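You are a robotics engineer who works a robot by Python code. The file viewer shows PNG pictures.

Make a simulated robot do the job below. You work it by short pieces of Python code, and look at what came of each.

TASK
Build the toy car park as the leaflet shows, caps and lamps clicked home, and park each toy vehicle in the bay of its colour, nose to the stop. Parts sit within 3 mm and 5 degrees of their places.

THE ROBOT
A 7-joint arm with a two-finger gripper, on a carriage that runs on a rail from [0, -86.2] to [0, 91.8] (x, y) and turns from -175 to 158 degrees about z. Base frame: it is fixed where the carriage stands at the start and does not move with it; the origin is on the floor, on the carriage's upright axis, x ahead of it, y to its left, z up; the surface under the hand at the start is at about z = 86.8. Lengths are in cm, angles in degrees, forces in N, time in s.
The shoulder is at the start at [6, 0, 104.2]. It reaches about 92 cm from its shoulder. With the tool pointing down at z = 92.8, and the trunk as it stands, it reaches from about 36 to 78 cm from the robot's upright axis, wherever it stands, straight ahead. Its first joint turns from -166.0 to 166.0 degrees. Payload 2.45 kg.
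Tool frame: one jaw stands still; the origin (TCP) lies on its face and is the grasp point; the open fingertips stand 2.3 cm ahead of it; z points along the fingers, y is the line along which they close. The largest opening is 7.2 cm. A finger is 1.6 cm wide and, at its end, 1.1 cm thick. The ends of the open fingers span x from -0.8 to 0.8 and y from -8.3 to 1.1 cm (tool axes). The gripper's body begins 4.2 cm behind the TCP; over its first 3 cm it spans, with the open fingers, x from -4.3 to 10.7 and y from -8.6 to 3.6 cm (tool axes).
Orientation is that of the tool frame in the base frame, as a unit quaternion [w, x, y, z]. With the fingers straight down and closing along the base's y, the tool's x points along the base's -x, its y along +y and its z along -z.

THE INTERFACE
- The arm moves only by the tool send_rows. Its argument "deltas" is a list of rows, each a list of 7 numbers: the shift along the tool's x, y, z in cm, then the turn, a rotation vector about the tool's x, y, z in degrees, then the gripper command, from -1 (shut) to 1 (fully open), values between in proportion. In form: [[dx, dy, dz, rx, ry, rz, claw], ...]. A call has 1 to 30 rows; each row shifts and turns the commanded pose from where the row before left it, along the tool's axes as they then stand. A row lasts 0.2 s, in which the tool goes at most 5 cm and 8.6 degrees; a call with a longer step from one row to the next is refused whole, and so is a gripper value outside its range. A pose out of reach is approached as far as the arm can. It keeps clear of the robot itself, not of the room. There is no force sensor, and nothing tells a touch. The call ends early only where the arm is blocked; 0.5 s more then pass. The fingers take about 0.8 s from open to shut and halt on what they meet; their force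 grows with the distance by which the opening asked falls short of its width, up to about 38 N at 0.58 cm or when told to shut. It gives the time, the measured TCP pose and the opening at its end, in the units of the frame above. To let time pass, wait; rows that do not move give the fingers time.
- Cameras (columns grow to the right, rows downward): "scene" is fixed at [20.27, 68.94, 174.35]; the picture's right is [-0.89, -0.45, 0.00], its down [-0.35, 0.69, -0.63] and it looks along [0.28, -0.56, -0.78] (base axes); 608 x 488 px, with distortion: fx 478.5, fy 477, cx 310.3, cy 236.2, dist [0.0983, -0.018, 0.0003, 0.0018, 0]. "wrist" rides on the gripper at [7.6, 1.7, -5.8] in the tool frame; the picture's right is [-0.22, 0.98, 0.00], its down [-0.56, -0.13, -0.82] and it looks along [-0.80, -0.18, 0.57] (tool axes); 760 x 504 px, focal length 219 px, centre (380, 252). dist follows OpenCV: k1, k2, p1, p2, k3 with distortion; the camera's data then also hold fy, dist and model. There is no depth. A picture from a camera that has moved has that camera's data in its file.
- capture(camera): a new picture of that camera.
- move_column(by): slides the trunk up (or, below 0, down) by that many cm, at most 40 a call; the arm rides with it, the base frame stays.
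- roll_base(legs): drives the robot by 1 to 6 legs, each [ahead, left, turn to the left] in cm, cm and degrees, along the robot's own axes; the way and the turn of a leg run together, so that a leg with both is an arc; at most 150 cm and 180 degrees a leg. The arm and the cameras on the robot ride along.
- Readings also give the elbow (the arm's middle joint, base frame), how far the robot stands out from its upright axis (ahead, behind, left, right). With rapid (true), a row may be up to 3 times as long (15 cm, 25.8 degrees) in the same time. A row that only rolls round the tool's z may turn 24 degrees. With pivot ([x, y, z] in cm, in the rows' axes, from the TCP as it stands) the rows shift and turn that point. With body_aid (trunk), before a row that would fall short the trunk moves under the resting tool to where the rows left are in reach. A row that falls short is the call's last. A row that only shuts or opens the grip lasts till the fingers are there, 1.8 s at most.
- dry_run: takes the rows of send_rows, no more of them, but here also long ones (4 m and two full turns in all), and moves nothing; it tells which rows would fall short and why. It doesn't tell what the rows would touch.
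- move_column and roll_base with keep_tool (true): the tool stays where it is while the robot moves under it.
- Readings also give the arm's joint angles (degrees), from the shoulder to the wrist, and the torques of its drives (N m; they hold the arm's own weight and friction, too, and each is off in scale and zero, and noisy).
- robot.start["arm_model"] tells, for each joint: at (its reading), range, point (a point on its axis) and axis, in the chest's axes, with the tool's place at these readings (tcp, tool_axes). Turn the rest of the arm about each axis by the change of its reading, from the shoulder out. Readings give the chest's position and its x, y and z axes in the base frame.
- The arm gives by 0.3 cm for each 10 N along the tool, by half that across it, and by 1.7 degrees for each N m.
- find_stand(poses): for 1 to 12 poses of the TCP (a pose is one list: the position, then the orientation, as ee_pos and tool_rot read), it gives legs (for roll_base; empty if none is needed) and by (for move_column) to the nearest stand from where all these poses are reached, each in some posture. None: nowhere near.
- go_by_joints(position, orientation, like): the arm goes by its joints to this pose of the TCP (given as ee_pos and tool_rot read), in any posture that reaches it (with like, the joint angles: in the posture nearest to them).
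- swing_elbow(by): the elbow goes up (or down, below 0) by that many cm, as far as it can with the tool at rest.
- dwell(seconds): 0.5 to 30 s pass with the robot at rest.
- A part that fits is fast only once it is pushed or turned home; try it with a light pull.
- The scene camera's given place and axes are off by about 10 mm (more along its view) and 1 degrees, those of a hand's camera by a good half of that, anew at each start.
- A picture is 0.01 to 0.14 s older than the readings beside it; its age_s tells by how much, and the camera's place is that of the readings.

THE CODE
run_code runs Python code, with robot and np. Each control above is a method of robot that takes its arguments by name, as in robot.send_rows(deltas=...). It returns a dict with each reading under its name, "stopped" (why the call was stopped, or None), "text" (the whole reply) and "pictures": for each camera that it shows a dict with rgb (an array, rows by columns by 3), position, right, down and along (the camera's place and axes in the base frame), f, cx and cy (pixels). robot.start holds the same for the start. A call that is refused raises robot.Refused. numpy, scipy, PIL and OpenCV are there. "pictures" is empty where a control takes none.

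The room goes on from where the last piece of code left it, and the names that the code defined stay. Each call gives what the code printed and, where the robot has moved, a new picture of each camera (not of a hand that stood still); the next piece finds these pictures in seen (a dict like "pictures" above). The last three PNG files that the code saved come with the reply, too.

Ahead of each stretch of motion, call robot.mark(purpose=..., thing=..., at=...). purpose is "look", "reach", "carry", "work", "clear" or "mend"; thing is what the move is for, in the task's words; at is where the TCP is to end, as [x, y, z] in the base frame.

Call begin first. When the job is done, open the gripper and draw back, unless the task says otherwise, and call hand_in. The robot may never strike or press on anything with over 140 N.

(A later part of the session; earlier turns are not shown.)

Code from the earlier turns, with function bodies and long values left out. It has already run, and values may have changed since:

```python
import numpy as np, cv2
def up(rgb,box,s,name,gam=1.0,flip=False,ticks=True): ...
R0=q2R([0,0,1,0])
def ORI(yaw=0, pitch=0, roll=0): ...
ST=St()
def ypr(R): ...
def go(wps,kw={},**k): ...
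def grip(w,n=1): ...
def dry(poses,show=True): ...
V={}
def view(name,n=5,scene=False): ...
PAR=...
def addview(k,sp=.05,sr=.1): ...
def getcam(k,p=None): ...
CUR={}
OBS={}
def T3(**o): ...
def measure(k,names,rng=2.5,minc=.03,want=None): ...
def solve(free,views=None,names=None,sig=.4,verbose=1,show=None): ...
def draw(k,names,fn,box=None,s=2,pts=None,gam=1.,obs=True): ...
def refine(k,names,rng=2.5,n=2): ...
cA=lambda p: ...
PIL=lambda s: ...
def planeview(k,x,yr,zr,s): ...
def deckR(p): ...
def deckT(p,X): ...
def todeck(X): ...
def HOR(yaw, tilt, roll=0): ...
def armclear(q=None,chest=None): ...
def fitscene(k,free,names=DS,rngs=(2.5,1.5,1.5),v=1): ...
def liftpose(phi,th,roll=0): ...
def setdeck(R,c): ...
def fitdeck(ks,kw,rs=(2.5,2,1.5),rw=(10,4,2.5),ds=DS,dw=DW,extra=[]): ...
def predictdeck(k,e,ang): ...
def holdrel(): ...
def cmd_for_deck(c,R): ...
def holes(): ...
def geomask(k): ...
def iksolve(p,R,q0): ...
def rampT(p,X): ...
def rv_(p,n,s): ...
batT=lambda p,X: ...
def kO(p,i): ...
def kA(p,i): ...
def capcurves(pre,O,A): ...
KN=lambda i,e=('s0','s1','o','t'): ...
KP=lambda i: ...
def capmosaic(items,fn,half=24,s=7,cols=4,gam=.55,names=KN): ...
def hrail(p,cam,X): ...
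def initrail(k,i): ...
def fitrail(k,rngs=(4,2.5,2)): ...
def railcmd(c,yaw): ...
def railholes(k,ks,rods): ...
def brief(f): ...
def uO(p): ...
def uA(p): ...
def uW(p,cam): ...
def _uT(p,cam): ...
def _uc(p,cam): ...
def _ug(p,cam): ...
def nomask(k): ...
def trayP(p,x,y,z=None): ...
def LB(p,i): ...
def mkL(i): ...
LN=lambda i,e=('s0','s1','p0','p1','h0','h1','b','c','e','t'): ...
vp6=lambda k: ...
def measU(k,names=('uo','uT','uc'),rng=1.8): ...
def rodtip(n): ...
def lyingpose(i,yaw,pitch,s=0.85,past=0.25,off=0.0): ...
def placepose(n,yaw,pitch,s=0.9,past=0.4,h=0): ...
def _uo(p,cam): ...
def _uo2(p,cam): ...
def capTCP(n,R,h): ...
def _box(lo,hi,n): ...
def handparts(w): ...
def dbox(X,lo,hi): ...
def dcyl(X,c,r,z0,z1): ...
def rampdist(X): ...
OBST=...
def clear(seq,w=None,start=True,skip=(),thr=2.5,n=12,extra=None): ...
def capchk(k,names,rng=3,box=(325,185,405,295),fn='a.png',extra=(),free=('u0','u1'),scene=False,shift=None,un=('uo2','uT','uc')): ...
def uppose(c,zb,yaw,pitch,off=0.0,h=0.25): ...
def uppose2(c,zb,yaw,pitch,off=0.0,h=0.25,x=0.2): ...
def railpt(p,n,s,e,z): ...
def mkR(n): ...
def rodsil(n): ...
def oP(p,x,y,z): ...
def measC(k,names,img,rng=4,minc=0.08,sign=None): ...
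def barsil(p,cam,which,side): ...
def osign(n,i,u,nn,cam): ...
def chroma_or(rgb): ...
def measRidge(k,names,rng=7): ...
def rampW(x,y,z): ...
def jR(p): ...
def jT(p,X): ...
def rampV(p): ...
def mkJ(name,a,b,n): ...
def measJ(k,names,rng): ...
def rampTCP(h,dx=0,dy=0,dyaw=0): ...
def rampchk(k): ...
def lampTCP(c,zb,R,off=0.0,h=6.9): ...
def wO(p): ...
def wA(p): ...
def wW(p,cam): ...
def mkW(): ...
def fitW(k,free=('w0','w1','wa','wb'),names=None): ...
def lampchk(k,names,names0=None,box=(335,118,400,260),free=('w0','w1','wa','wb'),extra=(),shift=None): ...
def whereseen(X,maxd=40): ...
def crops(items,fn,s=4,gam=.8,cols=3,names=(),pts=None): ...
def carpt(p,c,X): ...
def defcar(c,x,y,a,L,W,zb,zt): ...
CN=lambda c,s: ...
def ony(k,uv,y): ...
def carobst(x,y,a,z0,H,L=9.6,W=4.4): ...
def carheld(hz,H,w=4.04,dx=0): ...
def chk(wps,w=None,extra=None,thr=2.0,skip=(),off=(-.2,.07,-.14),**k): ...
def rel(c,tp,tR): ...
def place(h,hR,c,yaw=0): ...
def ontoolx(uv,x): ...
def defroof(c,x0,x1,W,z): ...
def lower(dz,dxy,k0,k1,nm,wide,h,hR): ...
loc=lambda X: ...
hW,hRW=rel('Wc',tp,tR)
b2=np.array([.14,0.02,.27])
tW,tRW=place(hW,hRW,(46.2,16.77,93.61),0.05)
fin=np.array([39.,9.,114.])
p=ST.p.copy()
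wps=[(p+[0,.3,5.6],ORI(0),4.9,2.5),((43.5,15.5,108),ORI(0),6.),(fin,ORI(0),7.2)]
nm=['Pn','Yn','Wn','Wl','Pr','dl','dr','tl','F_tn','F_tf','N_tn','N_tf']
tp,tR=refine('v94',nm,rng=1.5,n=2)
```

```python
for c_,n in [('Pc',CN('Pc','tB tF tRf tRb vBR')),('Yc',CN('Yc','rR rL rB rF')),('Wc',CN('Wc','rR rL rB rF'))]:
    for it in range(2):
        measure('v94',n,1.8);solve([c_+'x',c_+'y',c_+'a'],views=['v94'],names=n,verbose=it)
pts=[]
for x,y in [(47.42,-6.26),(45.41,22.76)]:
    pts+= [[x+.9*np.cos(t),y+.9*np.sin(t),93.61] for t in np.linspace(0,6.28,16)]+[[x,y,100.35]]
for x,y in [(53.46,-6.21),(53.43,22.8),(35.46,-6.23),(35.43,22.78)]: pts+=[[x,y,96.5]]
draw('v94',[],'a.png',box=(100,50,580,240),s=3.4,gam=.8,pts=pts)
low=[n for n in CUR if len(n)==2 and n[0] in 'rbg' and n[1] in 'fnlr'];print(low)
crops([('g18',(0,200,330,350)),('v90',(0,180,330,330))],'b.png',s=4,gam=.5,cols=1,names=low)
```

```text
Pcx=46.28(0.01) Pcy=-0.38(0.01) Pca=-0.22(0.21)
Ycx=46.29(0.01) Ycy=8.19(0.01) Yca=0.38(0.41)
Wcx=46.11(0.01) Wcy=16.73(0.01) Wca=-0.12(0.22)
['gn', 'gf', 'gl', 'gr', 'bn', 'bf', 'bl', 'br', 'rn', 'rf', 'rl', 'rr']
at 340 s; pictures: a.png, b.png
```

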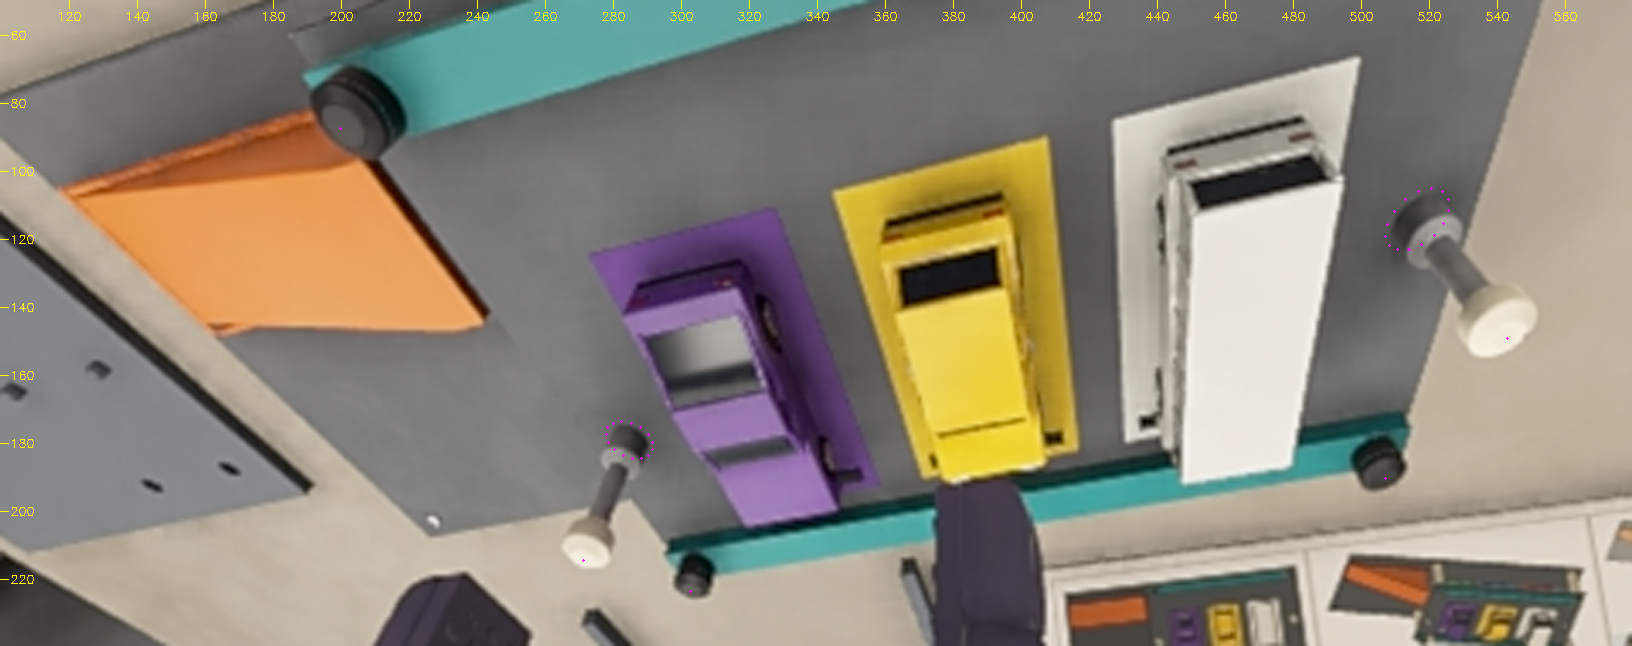

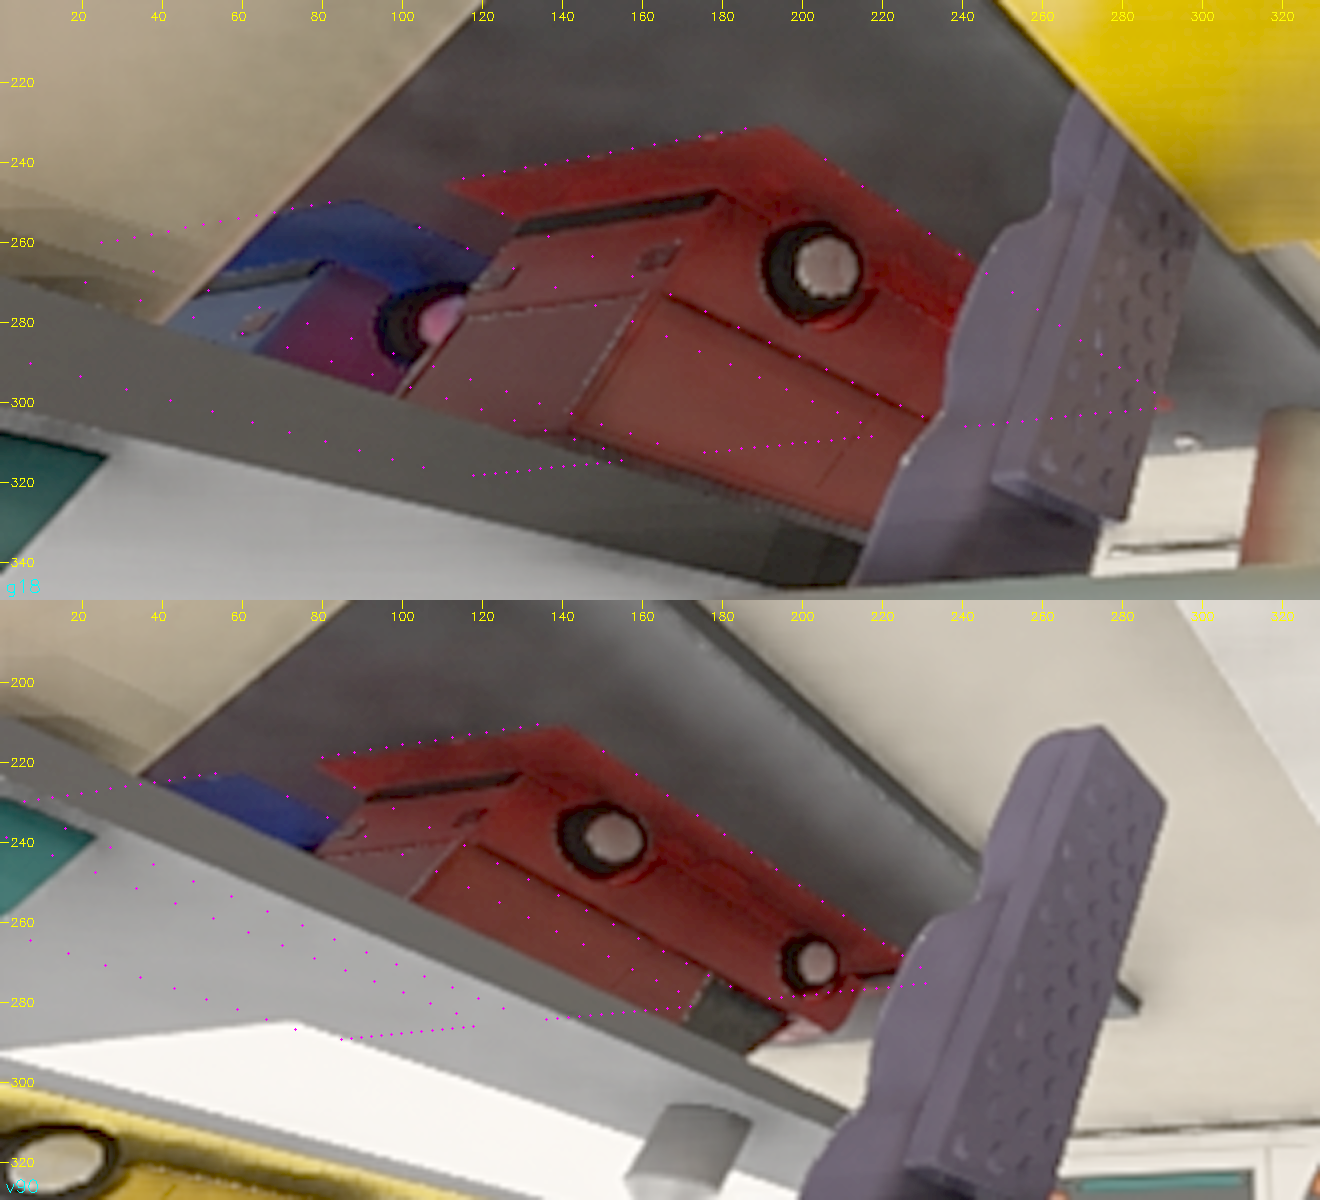

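```python
print({b:np.mean([CUR[b+s](PAR).mean(0) for s in 'fnlr'],0) for b in 'gbr'})
for k,uv in [('v90',[(152.8,239.7),(203.5,270.3)]),('g18',[(206,266.3)]),('v86',[(224,229.5)]),('g19',[(122,287),(186,312)])]:
    print(k,getcam(k).onz(np.array(uv,float),86.81+.88))
T3(v90=(152.8,239.7),g18=(206,266.3),v86=(224,229.5),g19=(122,287))
print(getcam('g18').onz(np.array([(163,264.3),(124,269)]),86.81+1.7),getcam('g18').onz(np.array([(64,280.3)]),86.81+1.7))
```

```text
{'g': array([46.26, -0.22, 86.81]), 'b': array([46.25,  8.28, 86.81]), 'r': array([46.24, 16.78, 86.81])}
v90 [[43.3  18.85 87.69]
 [48.9  18.89 87.69]]
g18 [[43.12 18.95 87.69]]
v86 [[43.16 18.94 87.69]]
g19 [[43.18 19.05 87.69]
 [48.84 19.03 87.69]]
[43.32 18.73 87.58] [array([-0.2, -0.7]), array([0.5, 0.4]), array([-0. ,  0.6]), array([-0.3, -0.2])]
[[41.31 18.18 88.51]
 [41.22 15.32 88.51]] [[41.45  9.78 88.51]]
at 340 s; pictures: none, as the robot has not moved
```

```python
print(whereseen((46.2,16.8,88.5),35))
crops([('g18',(100,225,240,325)),('v86',(150,185,290,285)),('v90',(75,205,215,305)),('g19',(20,250,220,350))],'a.png',s=5.5,gam=.45,cols=2)
```

```text
[('v1', [458, 94], 25), ('v2', [159, 169], 30), ('v4', [122, 217], 24), ('v5', [127, 207], 25), ('v7', [201, 227], 16), ('v8', [224, 186], 19), ('v9', [643, 140], 18), ('g3', [723, 193], 16), ('v10', [339, 184], 12), ('v11', [368, 116], 19), ('v14', [342, 211], 28), ('v15', [341, 224], 26), ('v34', [480, 171], 26), ('v35', [467, 172], 26), ('v36', [456, 174], 26), ('v39', [464, 200], 23), ('v40', [468, 211], 22), ('v42', [284, 218], 25), ('v43', [281, 229], 24), ('v46', [633, 185], 32), ('v47', [651, 197], 31), ('v48', [653, 200], 31), ('v49', [654, 201], 31), ('v52', [260, 159], 35), ('v53', [258, 159], 34), ('v54', [257, 157], 34), ('v56',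 [435, 191], 25), ('v57', [436, 176], 24), ('v58', [437, 174], 24), ('v59', [437, 174], 24), ('v60', [436, 172], 24), ('v77', [342, 143], 24), ('v78', [303, 137], 22), ('v79', [300, 142], 21), ('v80', [300, 142], 21), ('v81', [300, 142], 21), ('v83', [635, 69], 22), ('v84', [655, 76], 21), ('v85', [615, 65], 23), ('g18', [212, 298], 22), ('v87', [475, 100], 18), ('v88', [483, 109], 17), ('v89', [468, 96], 19), ('v90', [160, 266], 31), ('g19', [133, 312], 30), ('v93', [347, 126], 19), ('v94', [450, 113], 35)]
at 340 s; pictures: none, as the robot has not moved
```

```python
crops([('g18',(100,225,240,325)),('v86',(150,185,290,285)),('v90',(75,205,215,305)),('g19',(60,250,200,350))],'lo1.png',s=5.5,gam=.45,cols=2)
crops([('v15',(130,150,400,300))],'lo2.png',s=6,gam=.8,cols=1,names=low)
crops([('v11',(100,0,460,260))],'lo3.png',s=4,gam=.8,cols=1,names=low)
```

```text
at 340 s; pictures: lo1.png, lo2.png, lo3.png
```

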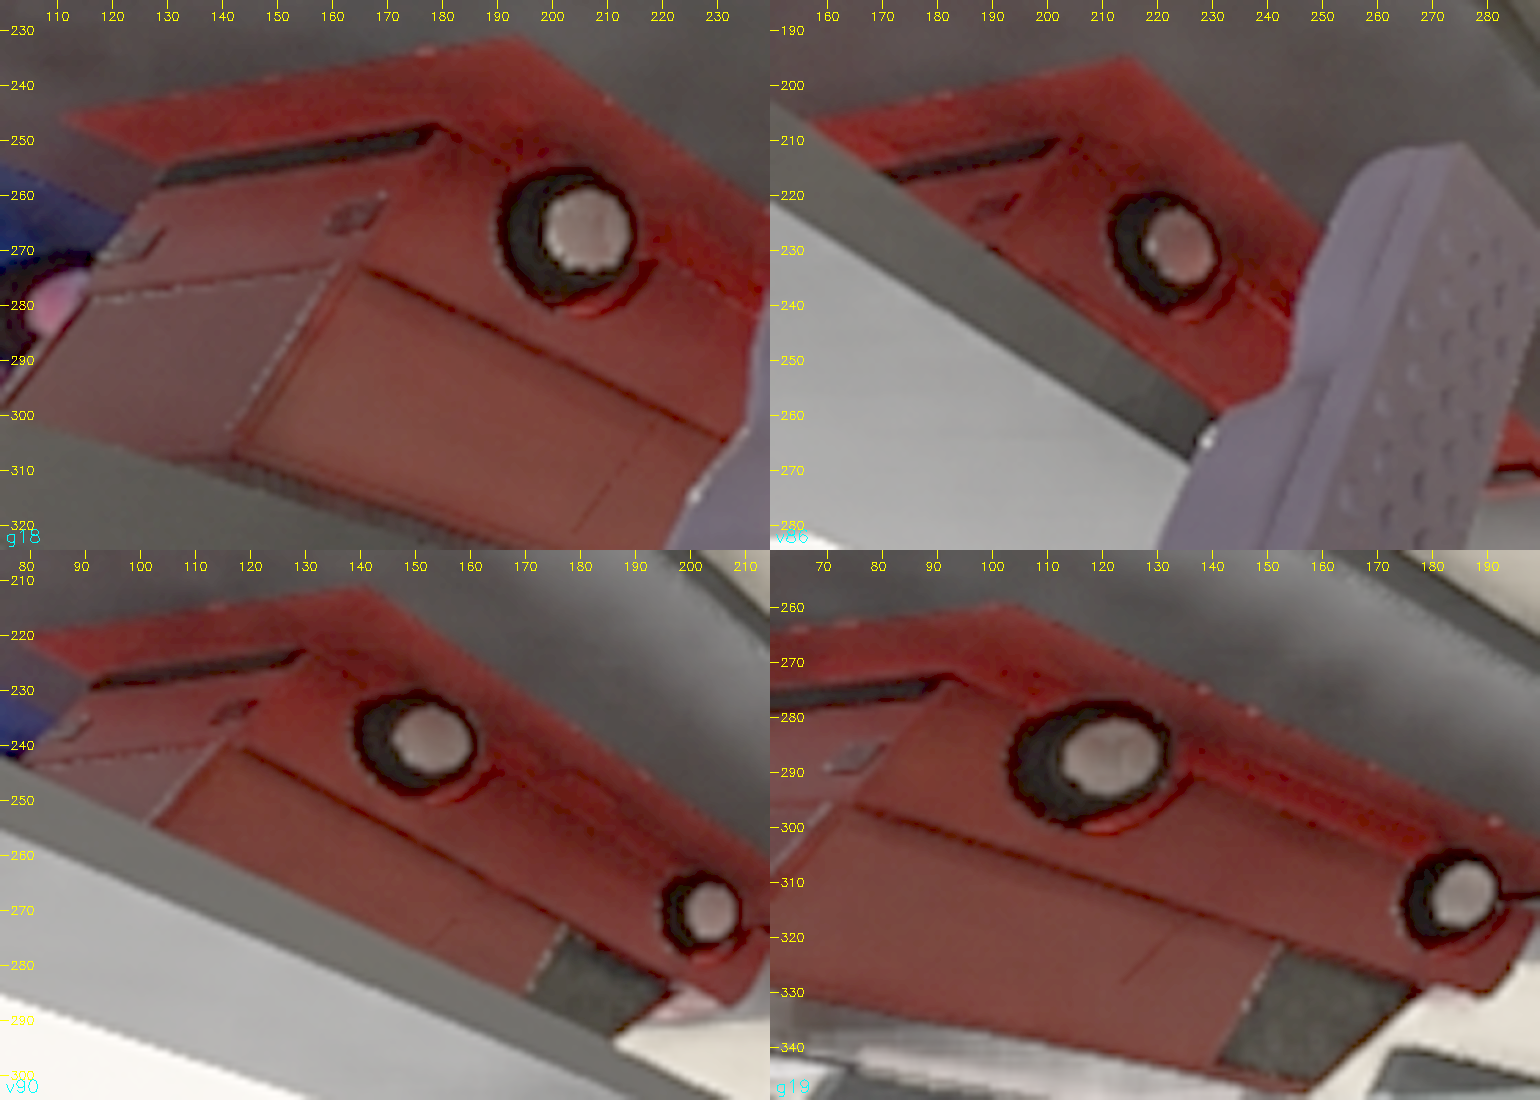

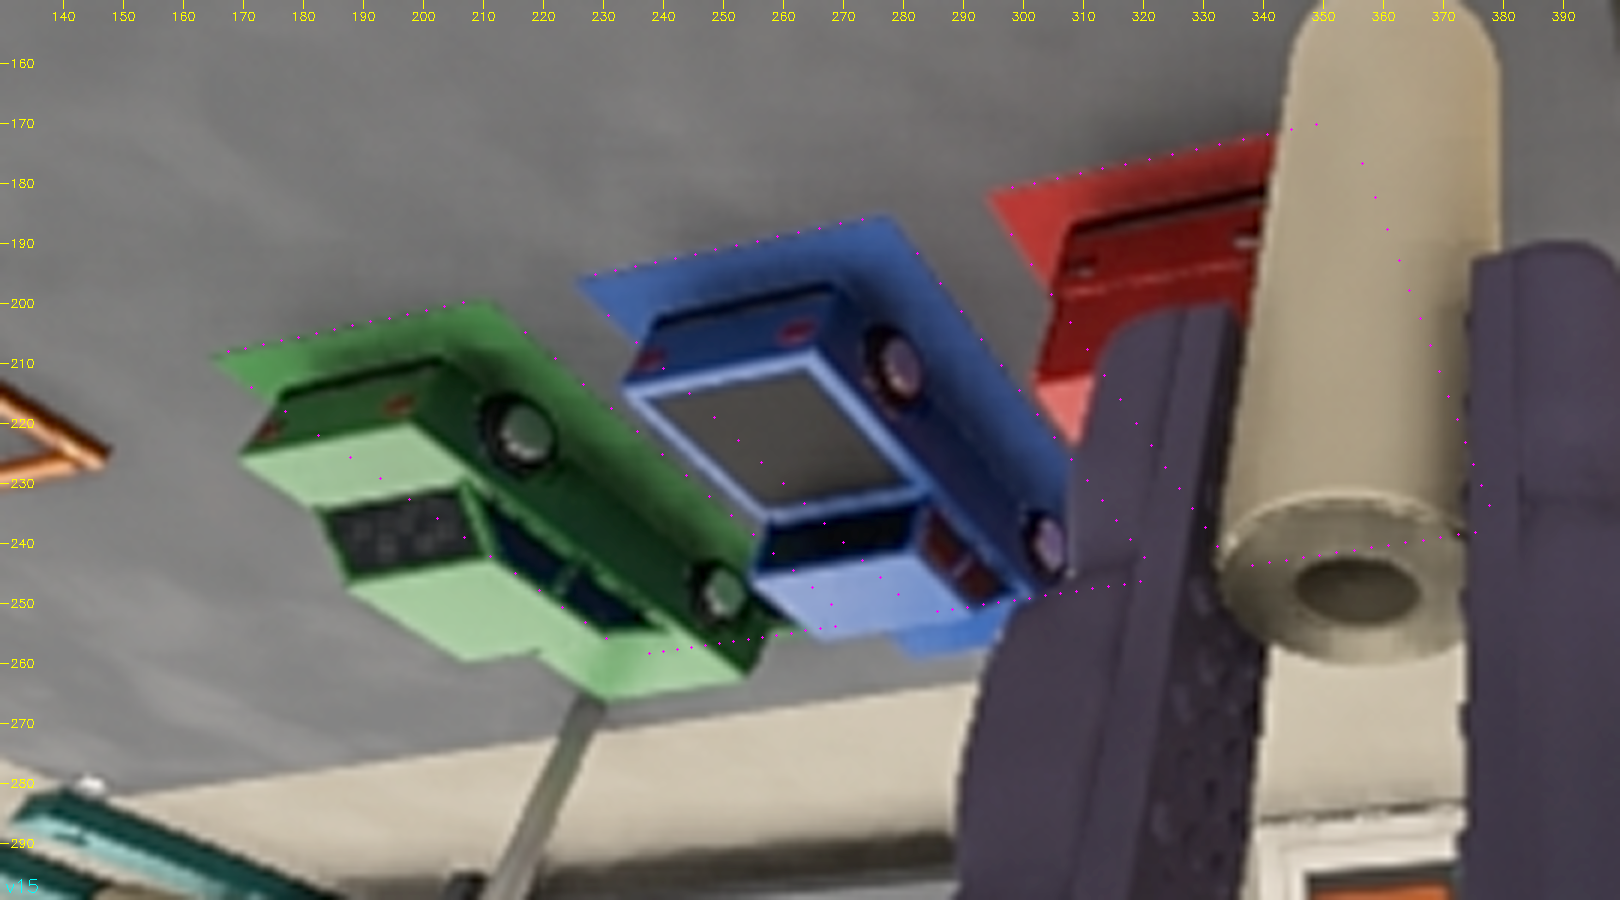

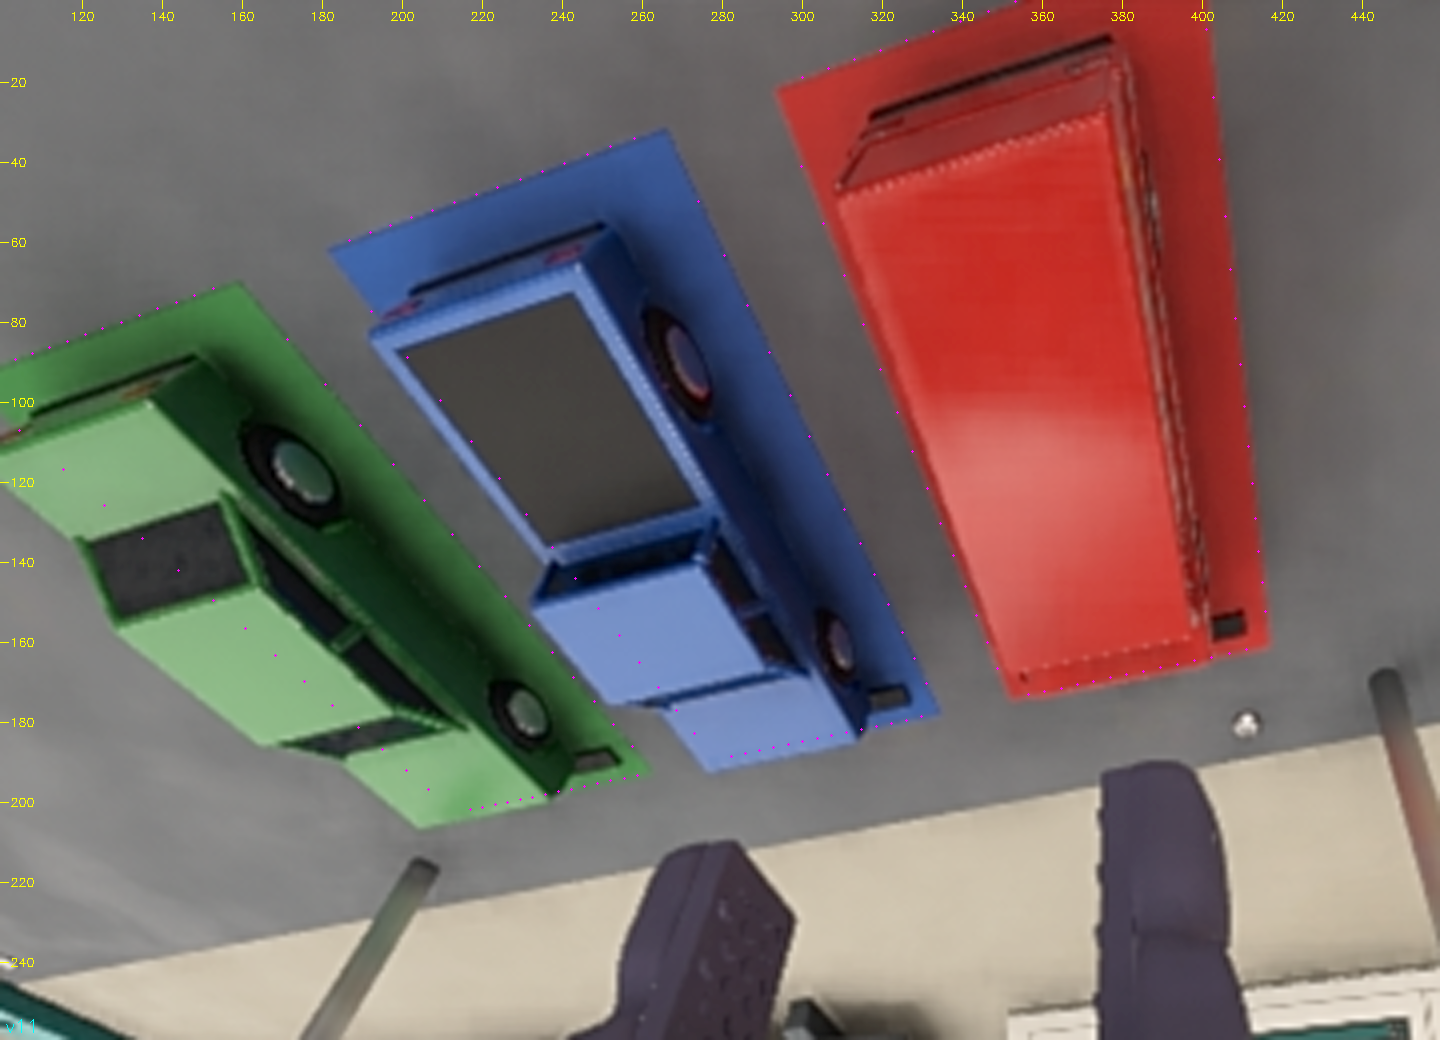

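```python
print('RED tail');T3(g18=(164,264),v86=(190.3,222.3),v90=(116.7,234),g19=(75.5,287.5),v11=(372,15.5))
print('bumper');T3(g18=(179,247.5),v86=(202,210),v90=(130.5,223),g19=(93,272.5),v11=(377.5,9))
print('rear hub');T3(g18=(206.5,266),v86=(223.8,229),v90=(153.3,239),g19=(122,287),v11=(387.5,52))
print('front hub',ony('v90',(204,270),18.85),ony('g19',(186,312),18.85),'rear',ony('v90',(153.3,239),18.85),ony('g19',(122,287),18.85))
print('front top L',ony('v90',(207.5,287),18.75),ony('g19',(189.5,330.5),18.75),getcam('v11').onz(np.array([[402,164.5],[352,174.5]]),86.81+2.25))
print('BLUE tail');T3(v15=(262,204.8),v11=(240.5,63),g18=(64,280.3))
print('hubs');T3(v15=(279.3,211),v11=(271,90));T3(v15=(304,240.5),v11=(309.5,162))
print('body');T3(v15=(264.5,208),v11=(244.3,65.5));T3(v15=(281.5,259),v11=(277,192.5))
print('GREEN tail');T3(v15=(196,217),v11=(135,96.5))
print('hubs');T3(v15=(217,222),v11=(175,117.5));T3(v15=(250,248.5),v11=(231,177.5))
print('body');T3(v15=(198,220),v11=(137,99.5));T3(v15=(254,262),v11=(237.5,199.5));T3(v15=(230,266),v11=(204,206.5))
print('stop',getcam('v11').onz(np.array([[410,152.3],[325,171.3],[252,186.5]]),86.81))
```

```text
RED tail
[41.26 18.41 88.57] [array([0.6, 0.3]), array([0.3, 0.4]), array([-0.3, -0.5]), array([-1. , -0.2]), array([0.2, 0.5])]
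bumper
[41.28 18.73 87.4 ] [array([0.8, 0.2]), array([0.6, 0.2]), array([-1. , -0.5]), array([-1.5, -0.3]), array([0.5, 1.5])]
rear hub
[43.19 18.93 87.65] [array([0.3, 0.3]), array([0.6, 0.3]), array([-0.8, -0.5]), array([-0.8, -0.3]), array([0.3, 0.9])]
front hub [48.96 18.85 87.61] [48.98 18.85 87.63] rear [43.3  18.85 87.61] [43.28 18.85 87.62]
front top L [50.35 18.75 89.02] [50.3  18.75 89.06] [[50.39 18.73 89.06]
 [50.37 14.17 89.06]]
BLUE tail
[41.4   9.8  88.54] [array([ 0.6, -0.2]), array([-0.3,  0.8]), array([-1.1, -0. ])]
hubs
[43.23 10.43 87.84] [array([0.4, 0. ]), array([-0.7, -0.1])]
[49.13 10.26 87.61] [array([0.4, 0. ]), array([-0.6, -0.1])]
body
[41.43 10.26 89.13] [array([ 0.5, -0. ]), array([-0.8, -0.2])]
[50.64  6.26 89.05] [array([ 0.4, -0. ]), array([-0.6, -0. ])]
GREEN tail
[41.27  1.47 88.63] [array([ 0.2, -0. ]), array([-0.3, -0. ])]
hubs
[43.17  2.04 87.81] [array([ 0.3, -0.1]), array([-0.6, -0. ])]
[48.84  2.06 87.79] [array([ 0.1, -0. ]), array([-0.2,  0. ])]
body
[41.38  1.87 89.08] [array([ 0.1, -0. ]), array([-0.2, -0. ])]
[50.66  1.68 88.87] [array([ 0.1, -0. ]), array([-0.2,  0. ])]
[50.55 -2.23 89.07] [array([ 0.1, -0. ]), array([-0.1,  0. ])]
stop [[50.81 19.57 86.81]
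 [50.9  10.95 86.81]
 [50.87  2.48 86.81]]
at 340 s; pictures: none, as the robot has not moved
```

```python
GF=defcar('Gc',46.0,-.22,-.5,9.2,4.0,.7,2.25);BF=defcar('Bc',46.04,8.27,0,9.2,4.0,.7,2.28);PAR['Gcz']=PAR['Bcz']=86.81
for X in [(46,-.2,88.5),(46,8.3,88.5)]: print(whereseen(X,45))
gn=CN('Gc','tB tF tRf tRb tLf tLb');bn_=CN('Bc','tB tF tRf tRb tLf tLb')
crops([('v11',(80,30,340,220)),('v15',(150,170,330,280)),('v14',(150,160,330,270)),('v10',(0,80,280,300))],'lo1.png',s=3,gam=.8,cols=2,names=gn+bn_)
print([(k,getcam(k).pos) for k in ['v10','v11','v14','v15']])
crops([('v10',(190,0,460,290)),('g3',(130,0,420,260))],'lo2.png',s=3,gam=.8,cols=2)
```

```text
[('v1', [288, 133], 28), ('v2', [33, 199], 45), ('v4', [346, 173], 14), ('v5', [342, 164], 15), ('v7', [522, 175], 12), ('v8', [492, 133], 15), ('v10', [95, 230], 24), ('v11', [181, 161], 27), ('v12', [513, 181], 21), ('v13', [590, 198], 24), ('g4', [620, 226], 22), ('v14', [225, 231], 37), ('v15', [218, 243], 36), ('v19', [27, 73], 32), ('v22', [467, 26], 21), ('v23', [473, 80], 26), ('v26', [131, 49], 23), ('v27', [137, 57], 22), ('v46', [447, 212], 25), ('v47', [452, 225], 24), ('v48', [452, 228], 23), ('v49', [452, 228], 23), ('v52', [289, 261], 22), ('v53', [286, 260], 21), ('v54', [286, 259], 21), ('v56', [611, 151], 33), ('v57', [626, 132], 32), ('v58', [630, 127], 31), ('v59', [632, 126], 31), ('v60', [630, 126], 31), ('v77', [196, 175], 33), ('v78', [142, 173], 32), ('v79', [135, 178], 32), ('v80', [135, 178], 32), ('v81', [135, 178], 32), ('v85', [349, 126], 19), ('v86', [82, 281], 38), ('g18', [53, 314], 36), ('v89', [247, 147], 22), ('v91', [160, 176], 27), ('v92', [148, 189], 26), ('v93', [162, 169], 28), ('v94', [326, 140], 36)]
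[('v1', [367, 114], 25), ('v2', [91, 184], 37), ('v4', [224, 198], 18), ('v5', [225, 189], 19), ('v7', [341, 206], 12), ('v8', [344, 164], 15), ('v10', [202, 208], 17), ('v11', [266, 139], 22), ('v12', [642, 159], 25), ('v13', [730, 177], 29), ('v14', [280, 221], 32), ('v15', [276, 233], 30), ('v19', [118, 36], 26), ('v22', [449, 105], 28), ('v23', [466, 124], 34), ('v26', [196, 134], 30), ('v27', [201, 140], 29), ('v29', [534, 474], 31), ('v34', [502, 77], 21), ('v35', [483, 79], 21), ('v36', [466, 83], 21), ('v39', [478, 100], 18), ('v40', [486, 111], 17), ('v42', [221, 138], 21), ('v43', [212, 149], 20), ('v46', [534, 198], 27), ('v47', [545, 211], 26), ('v48', [546, 214], 26), ('v49', [546, 214], 26), ('v51', [283, 212], 29), ('v52', [271, 201], 28), ('v53', [269, 201], 27), ('v54', [268, 199], 27), ('v56', [519, 173], 28), ('v57', [526, 156], 27), ('v58', [528, 153], 27), ('v59', [529, 152], 26), ('v60', [528, 151], 27), ('v77', [264, 159], 27), ('v78', [216, 155], 26), ('v79', [211, 160], 26), ('v80', [210, 160], 26), ('v81', [210, 160], 26), ('v83', [479, 102], 18), ('v84', [485, 111], 17), ('v85', [469, 97], 19), ('v86', [148, 272], 30), ('g18', [125, 306], 29), ('v89', [347, 122], 19), ('v90', [89, 272], 38), ('g19', [54, 317], 37), ('v93', [246, 148], 22), ('v94', [385, 127], 34)]
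[('v10', array([39.45, 20.53, 98.07])), ('v11', array([ 38.85,  19.28, 106.12])), ('v14', array([ 28.21,  25.49, 108.15])), ('v15', array([ 28.33,  25.36, 105.97]))]
at 340 s; pictures: lo1.png, lo2.png
```

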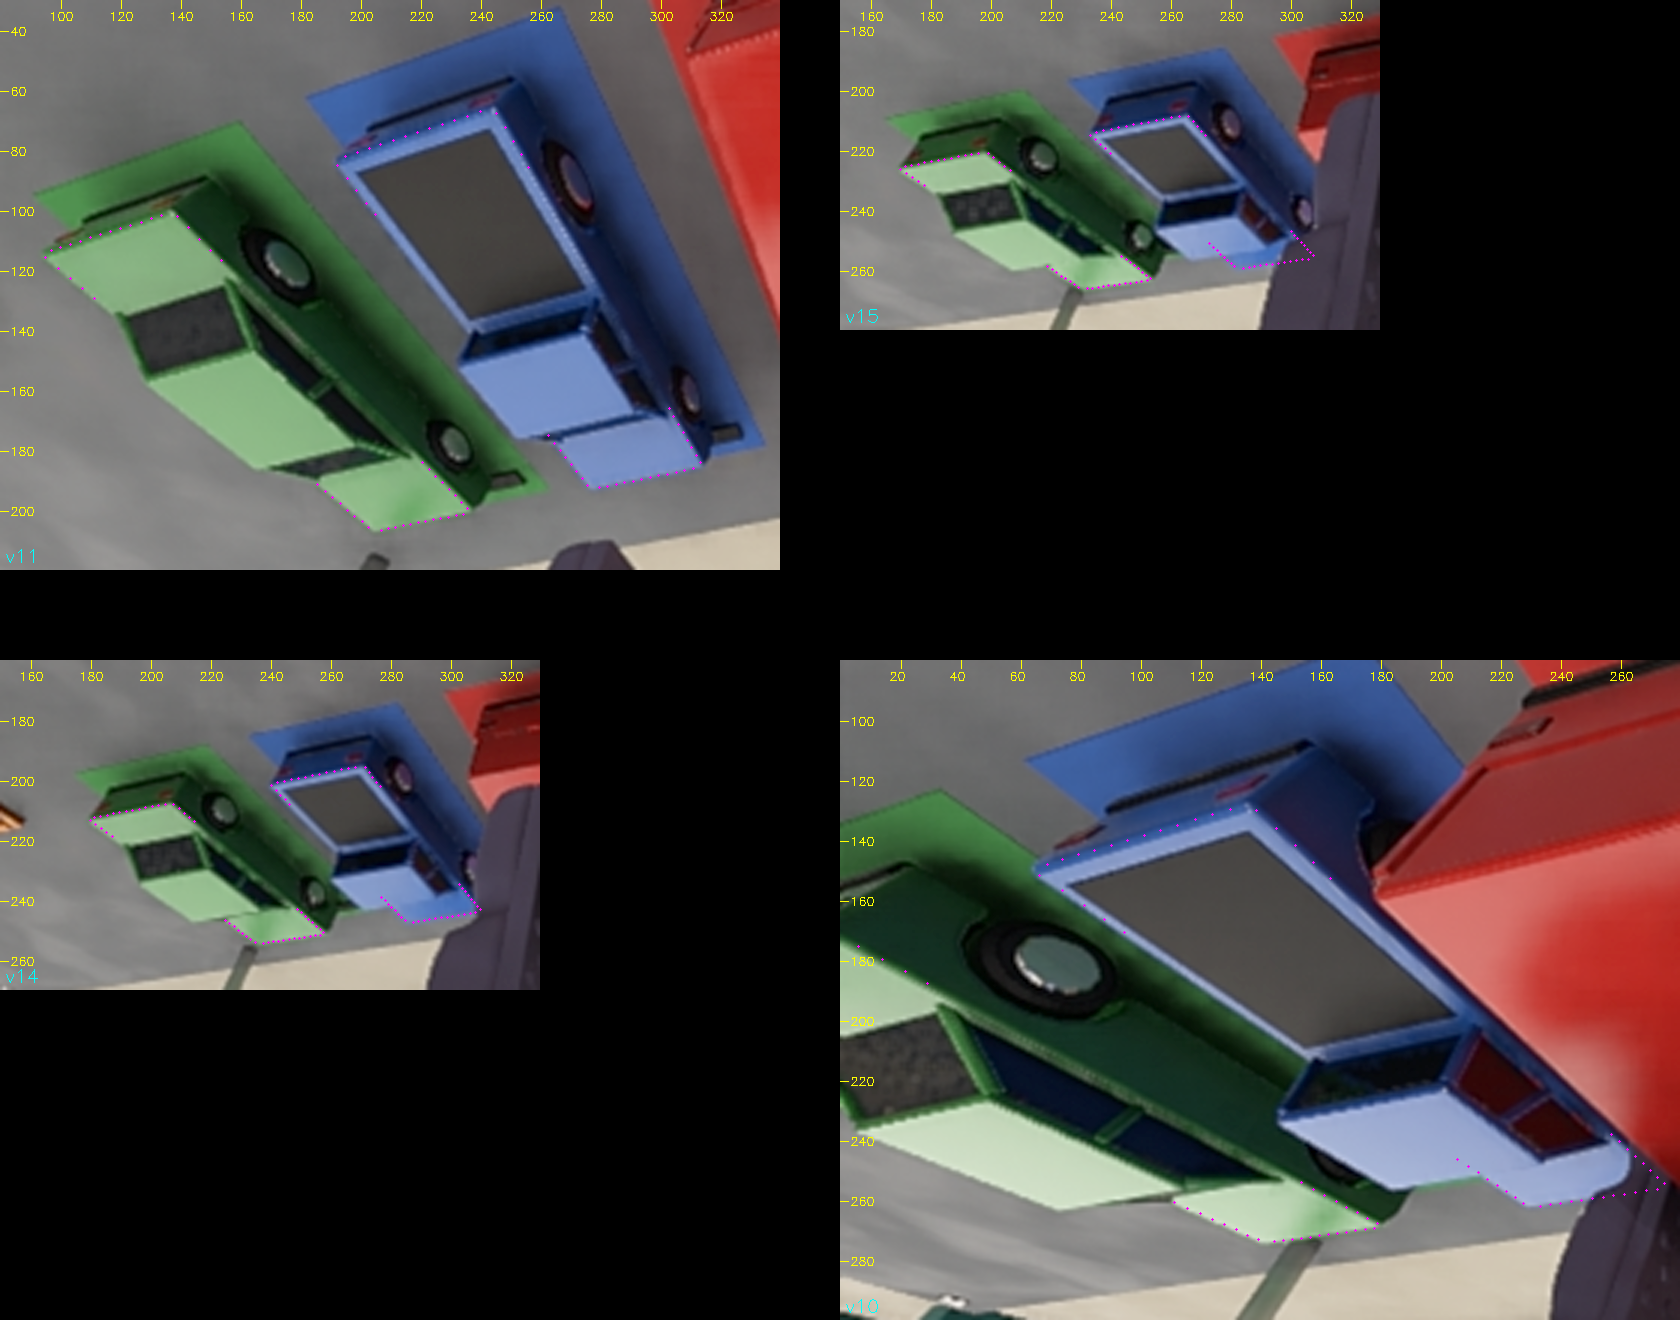

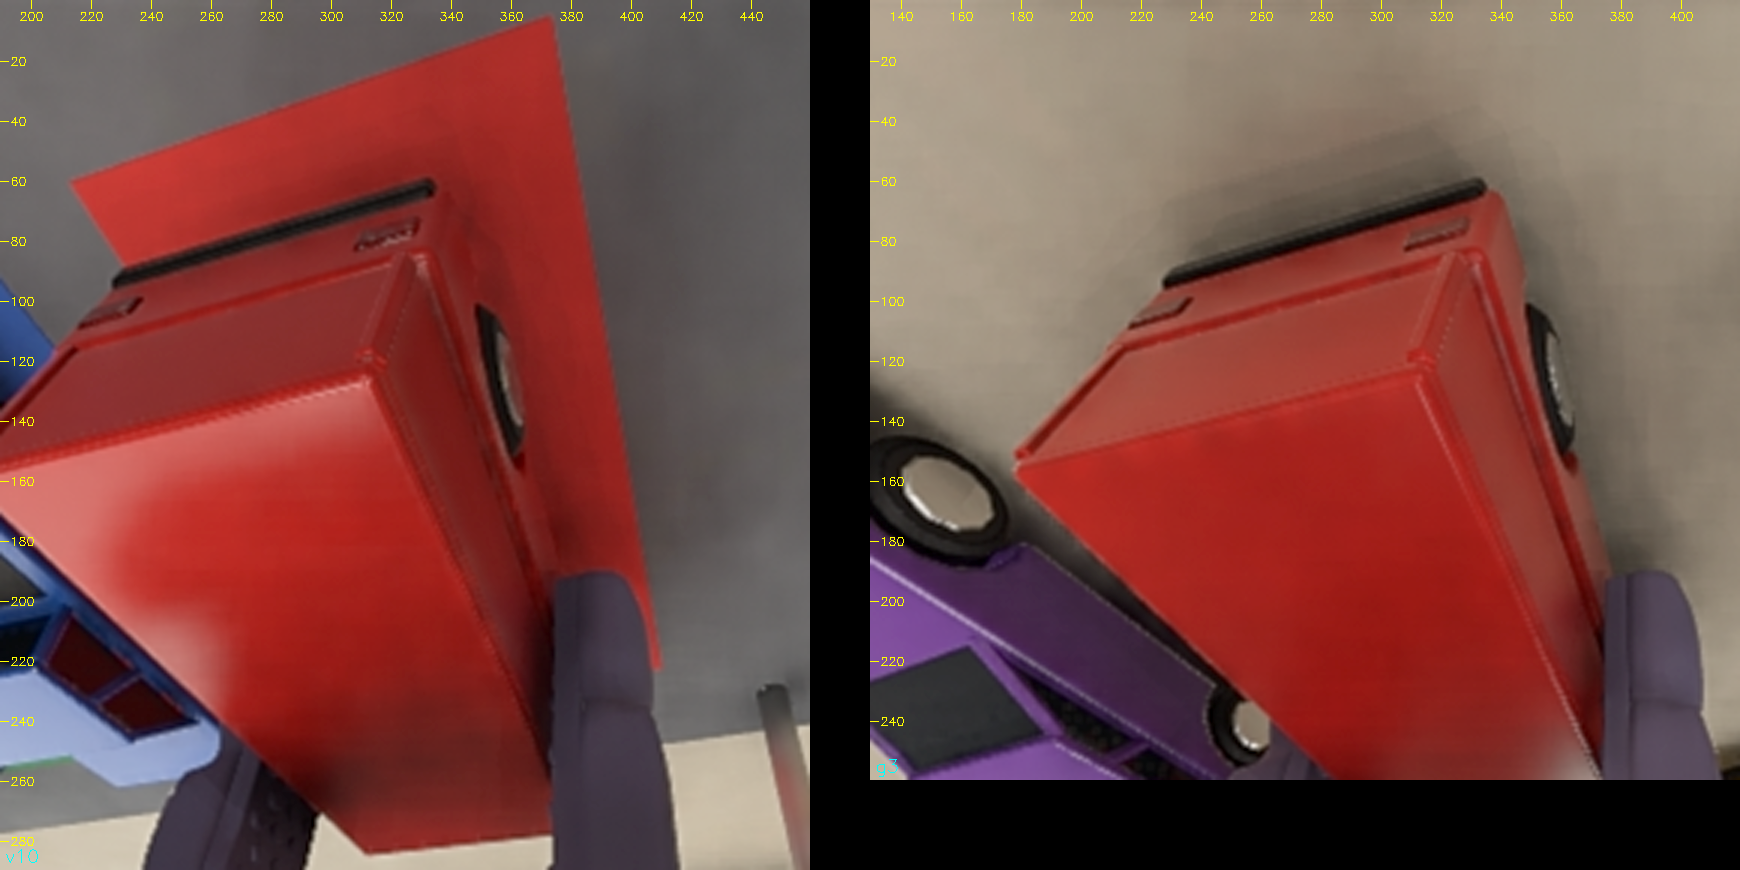

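```python
for c_,F,n in [('Gc',GF,gn),('Bc',BF,bn_)]:
    vs=['v11','v14','v15','v10']
    for it in range(2):
        for k in vs: measure(k,n,1.6)
        solve([f for f in F if not f.endswith('zb')],views=vs,names=n,verbose=2*it)
print([(k,getcam(k).pos.round(0),getcam(k).R[:,2].round(1),len([1 for (kk,n) in OBS if kk==k])) for k in ['v12','v13','g4','v16','v17','v18','g5','v19','v20','v21','g6','v22','v23','v24','v25','g7','v26','v27','v28','v29','v30','v31']])
crops([('v12',(420,80,760,300)),('v22',(330,0,600,220)),('v26',(40,0,380,240)),('v19',(0,0,340,180))],'lo1.png',s=2.6,gam=.8,cols=2,names=gn+bn_+low)
```

```text
Gcx=45.97(0.01) Gcy=-0.11(0.02) Gca=0.21(0.09) GcL=9.08(0.02) GcW=4.05(0.01) Gczt=2.34(0.01)
  v11 GctB:-0.2/12 GctF:-0.1/12 GctRf:0.1/8 GctRb:0.2/5 GctLf:0.1/8 GctLb:0.1/5
  v14 GctB:0.3/12 GctF:-0.1/11 GctRf:-0.2/8 GctRb:-0.2/4 GctLf:-0.0/8 GctLb:-0.1/5
  v15 GctB:0.4/12 GctF:0.1/11 GctRf:-0.1/8 GctRb:-0.0/4 GctLf:0.1/8 GctLb:0.0/5
  v10 GctF:0.2/11 GctRf:-0.1/8 GctLf:-0.1/8 GctLb:-0.4/4
Bcx=46.01(0.01) Bcy=8.32(0.01) Bca=0.17(0.07) BcL=9.12(0.01) BcW=4.01(0.01) Bczt=2.34(0.01)
  v11 BctB:-0.1/11 BctF:-0.1/12 BctRf:0.0/8 BctRb:0.1/5 BctLf:0.1/8 BctLb:0.1/5
  v14 BctB:0.2/5 BctF:-0.2/6 BctRf:-0.1/6
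  v15 BctB:0.2/4 BctF:0.1/4 BctRf:-0.2/5
  v10 BctF:0.4/4 BctRf:-0.0/6 BctRb:-0.0/5 BctLb:-0.2/5
[('v12', array([ 33.,  -8., 103.]), array([ 0.8, -0.2, -0.6]), 56), ('v13', array([ 31., -13., 101.]), array([ 0.8, -0.2, -0.6]), 51), ('g4', array([ 31., -14.,  98.]), array([ 0.8, -0.2, -0.6]), 3), ('v16', array([ 28.,  26., 105.]), array([ 0.8, -0.2, -0.6]), 0), ('v17', array([ 42., -24., 108.]), array([ 0.8, -0.2, -0.6]), 39), ('v18', array([ 49., -47., 101.]), array([ 0.8, -0.2, -0.6]), 35), ('g5', array([ 49., -48.,  97.]), array([ 0.8, -0.2, -0.6]), 0), ('v19', array([ 46.,  25., 108.]), array([ 0.8, -0.2, -0.6]), 14), ('v20', array([ 46.,  26., 105.]), array([ 0.8, -0.2, -0.6]), 0), ('v21', array([ 59., -30., 101.]), array([ 0.2,  0.3, -0.9]), 36), ('g6', array([ 60., -32.,  98.]), array([ 0.2,  0.3, -0.9]), 19), ('v22', array([ 51., -16., 101.]), array([0.2, 1. , 0. ]), 22), ('v23', array([ 50., -23., 102.]), array([0.3, 0.9, 0. ]), 23), ('v24', array([ 50., -60., 102.]), array([0.3, 0.9, 0. ]), 17), ('v25', array([ 73., -39.,  96.]), array([ 0.8, -0.6, -0. ]), 5), ('g7', array([ 75., -41.,  92.]), array([ 0.8, -0.6, -0. ]), 4), ('v26', array([ 38., -16., 103.]), array([-0.3,  0.9, -0. ]), 19), ('v27', array([ 38., -16., 102.]), array([-0.3,  0.9, -0.1]), 14), ('v28', array([ 41., -20., 103.]), array([-0.3,  0.9, -0. ]), 0), ('v29', array([ 55., -21.,  94.]), array([ 0.6,  0.8, -0. ]), 10), ('v30', array([ 55., -20.,  89.]), array([ 0.6,  0.8, -0. ]), 2), ('v31', array([ 57., -20.,  88.]), array([ 0.6,  0.8, -0. ]), 2)]
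at 340 s; pictures: lo1.png
```

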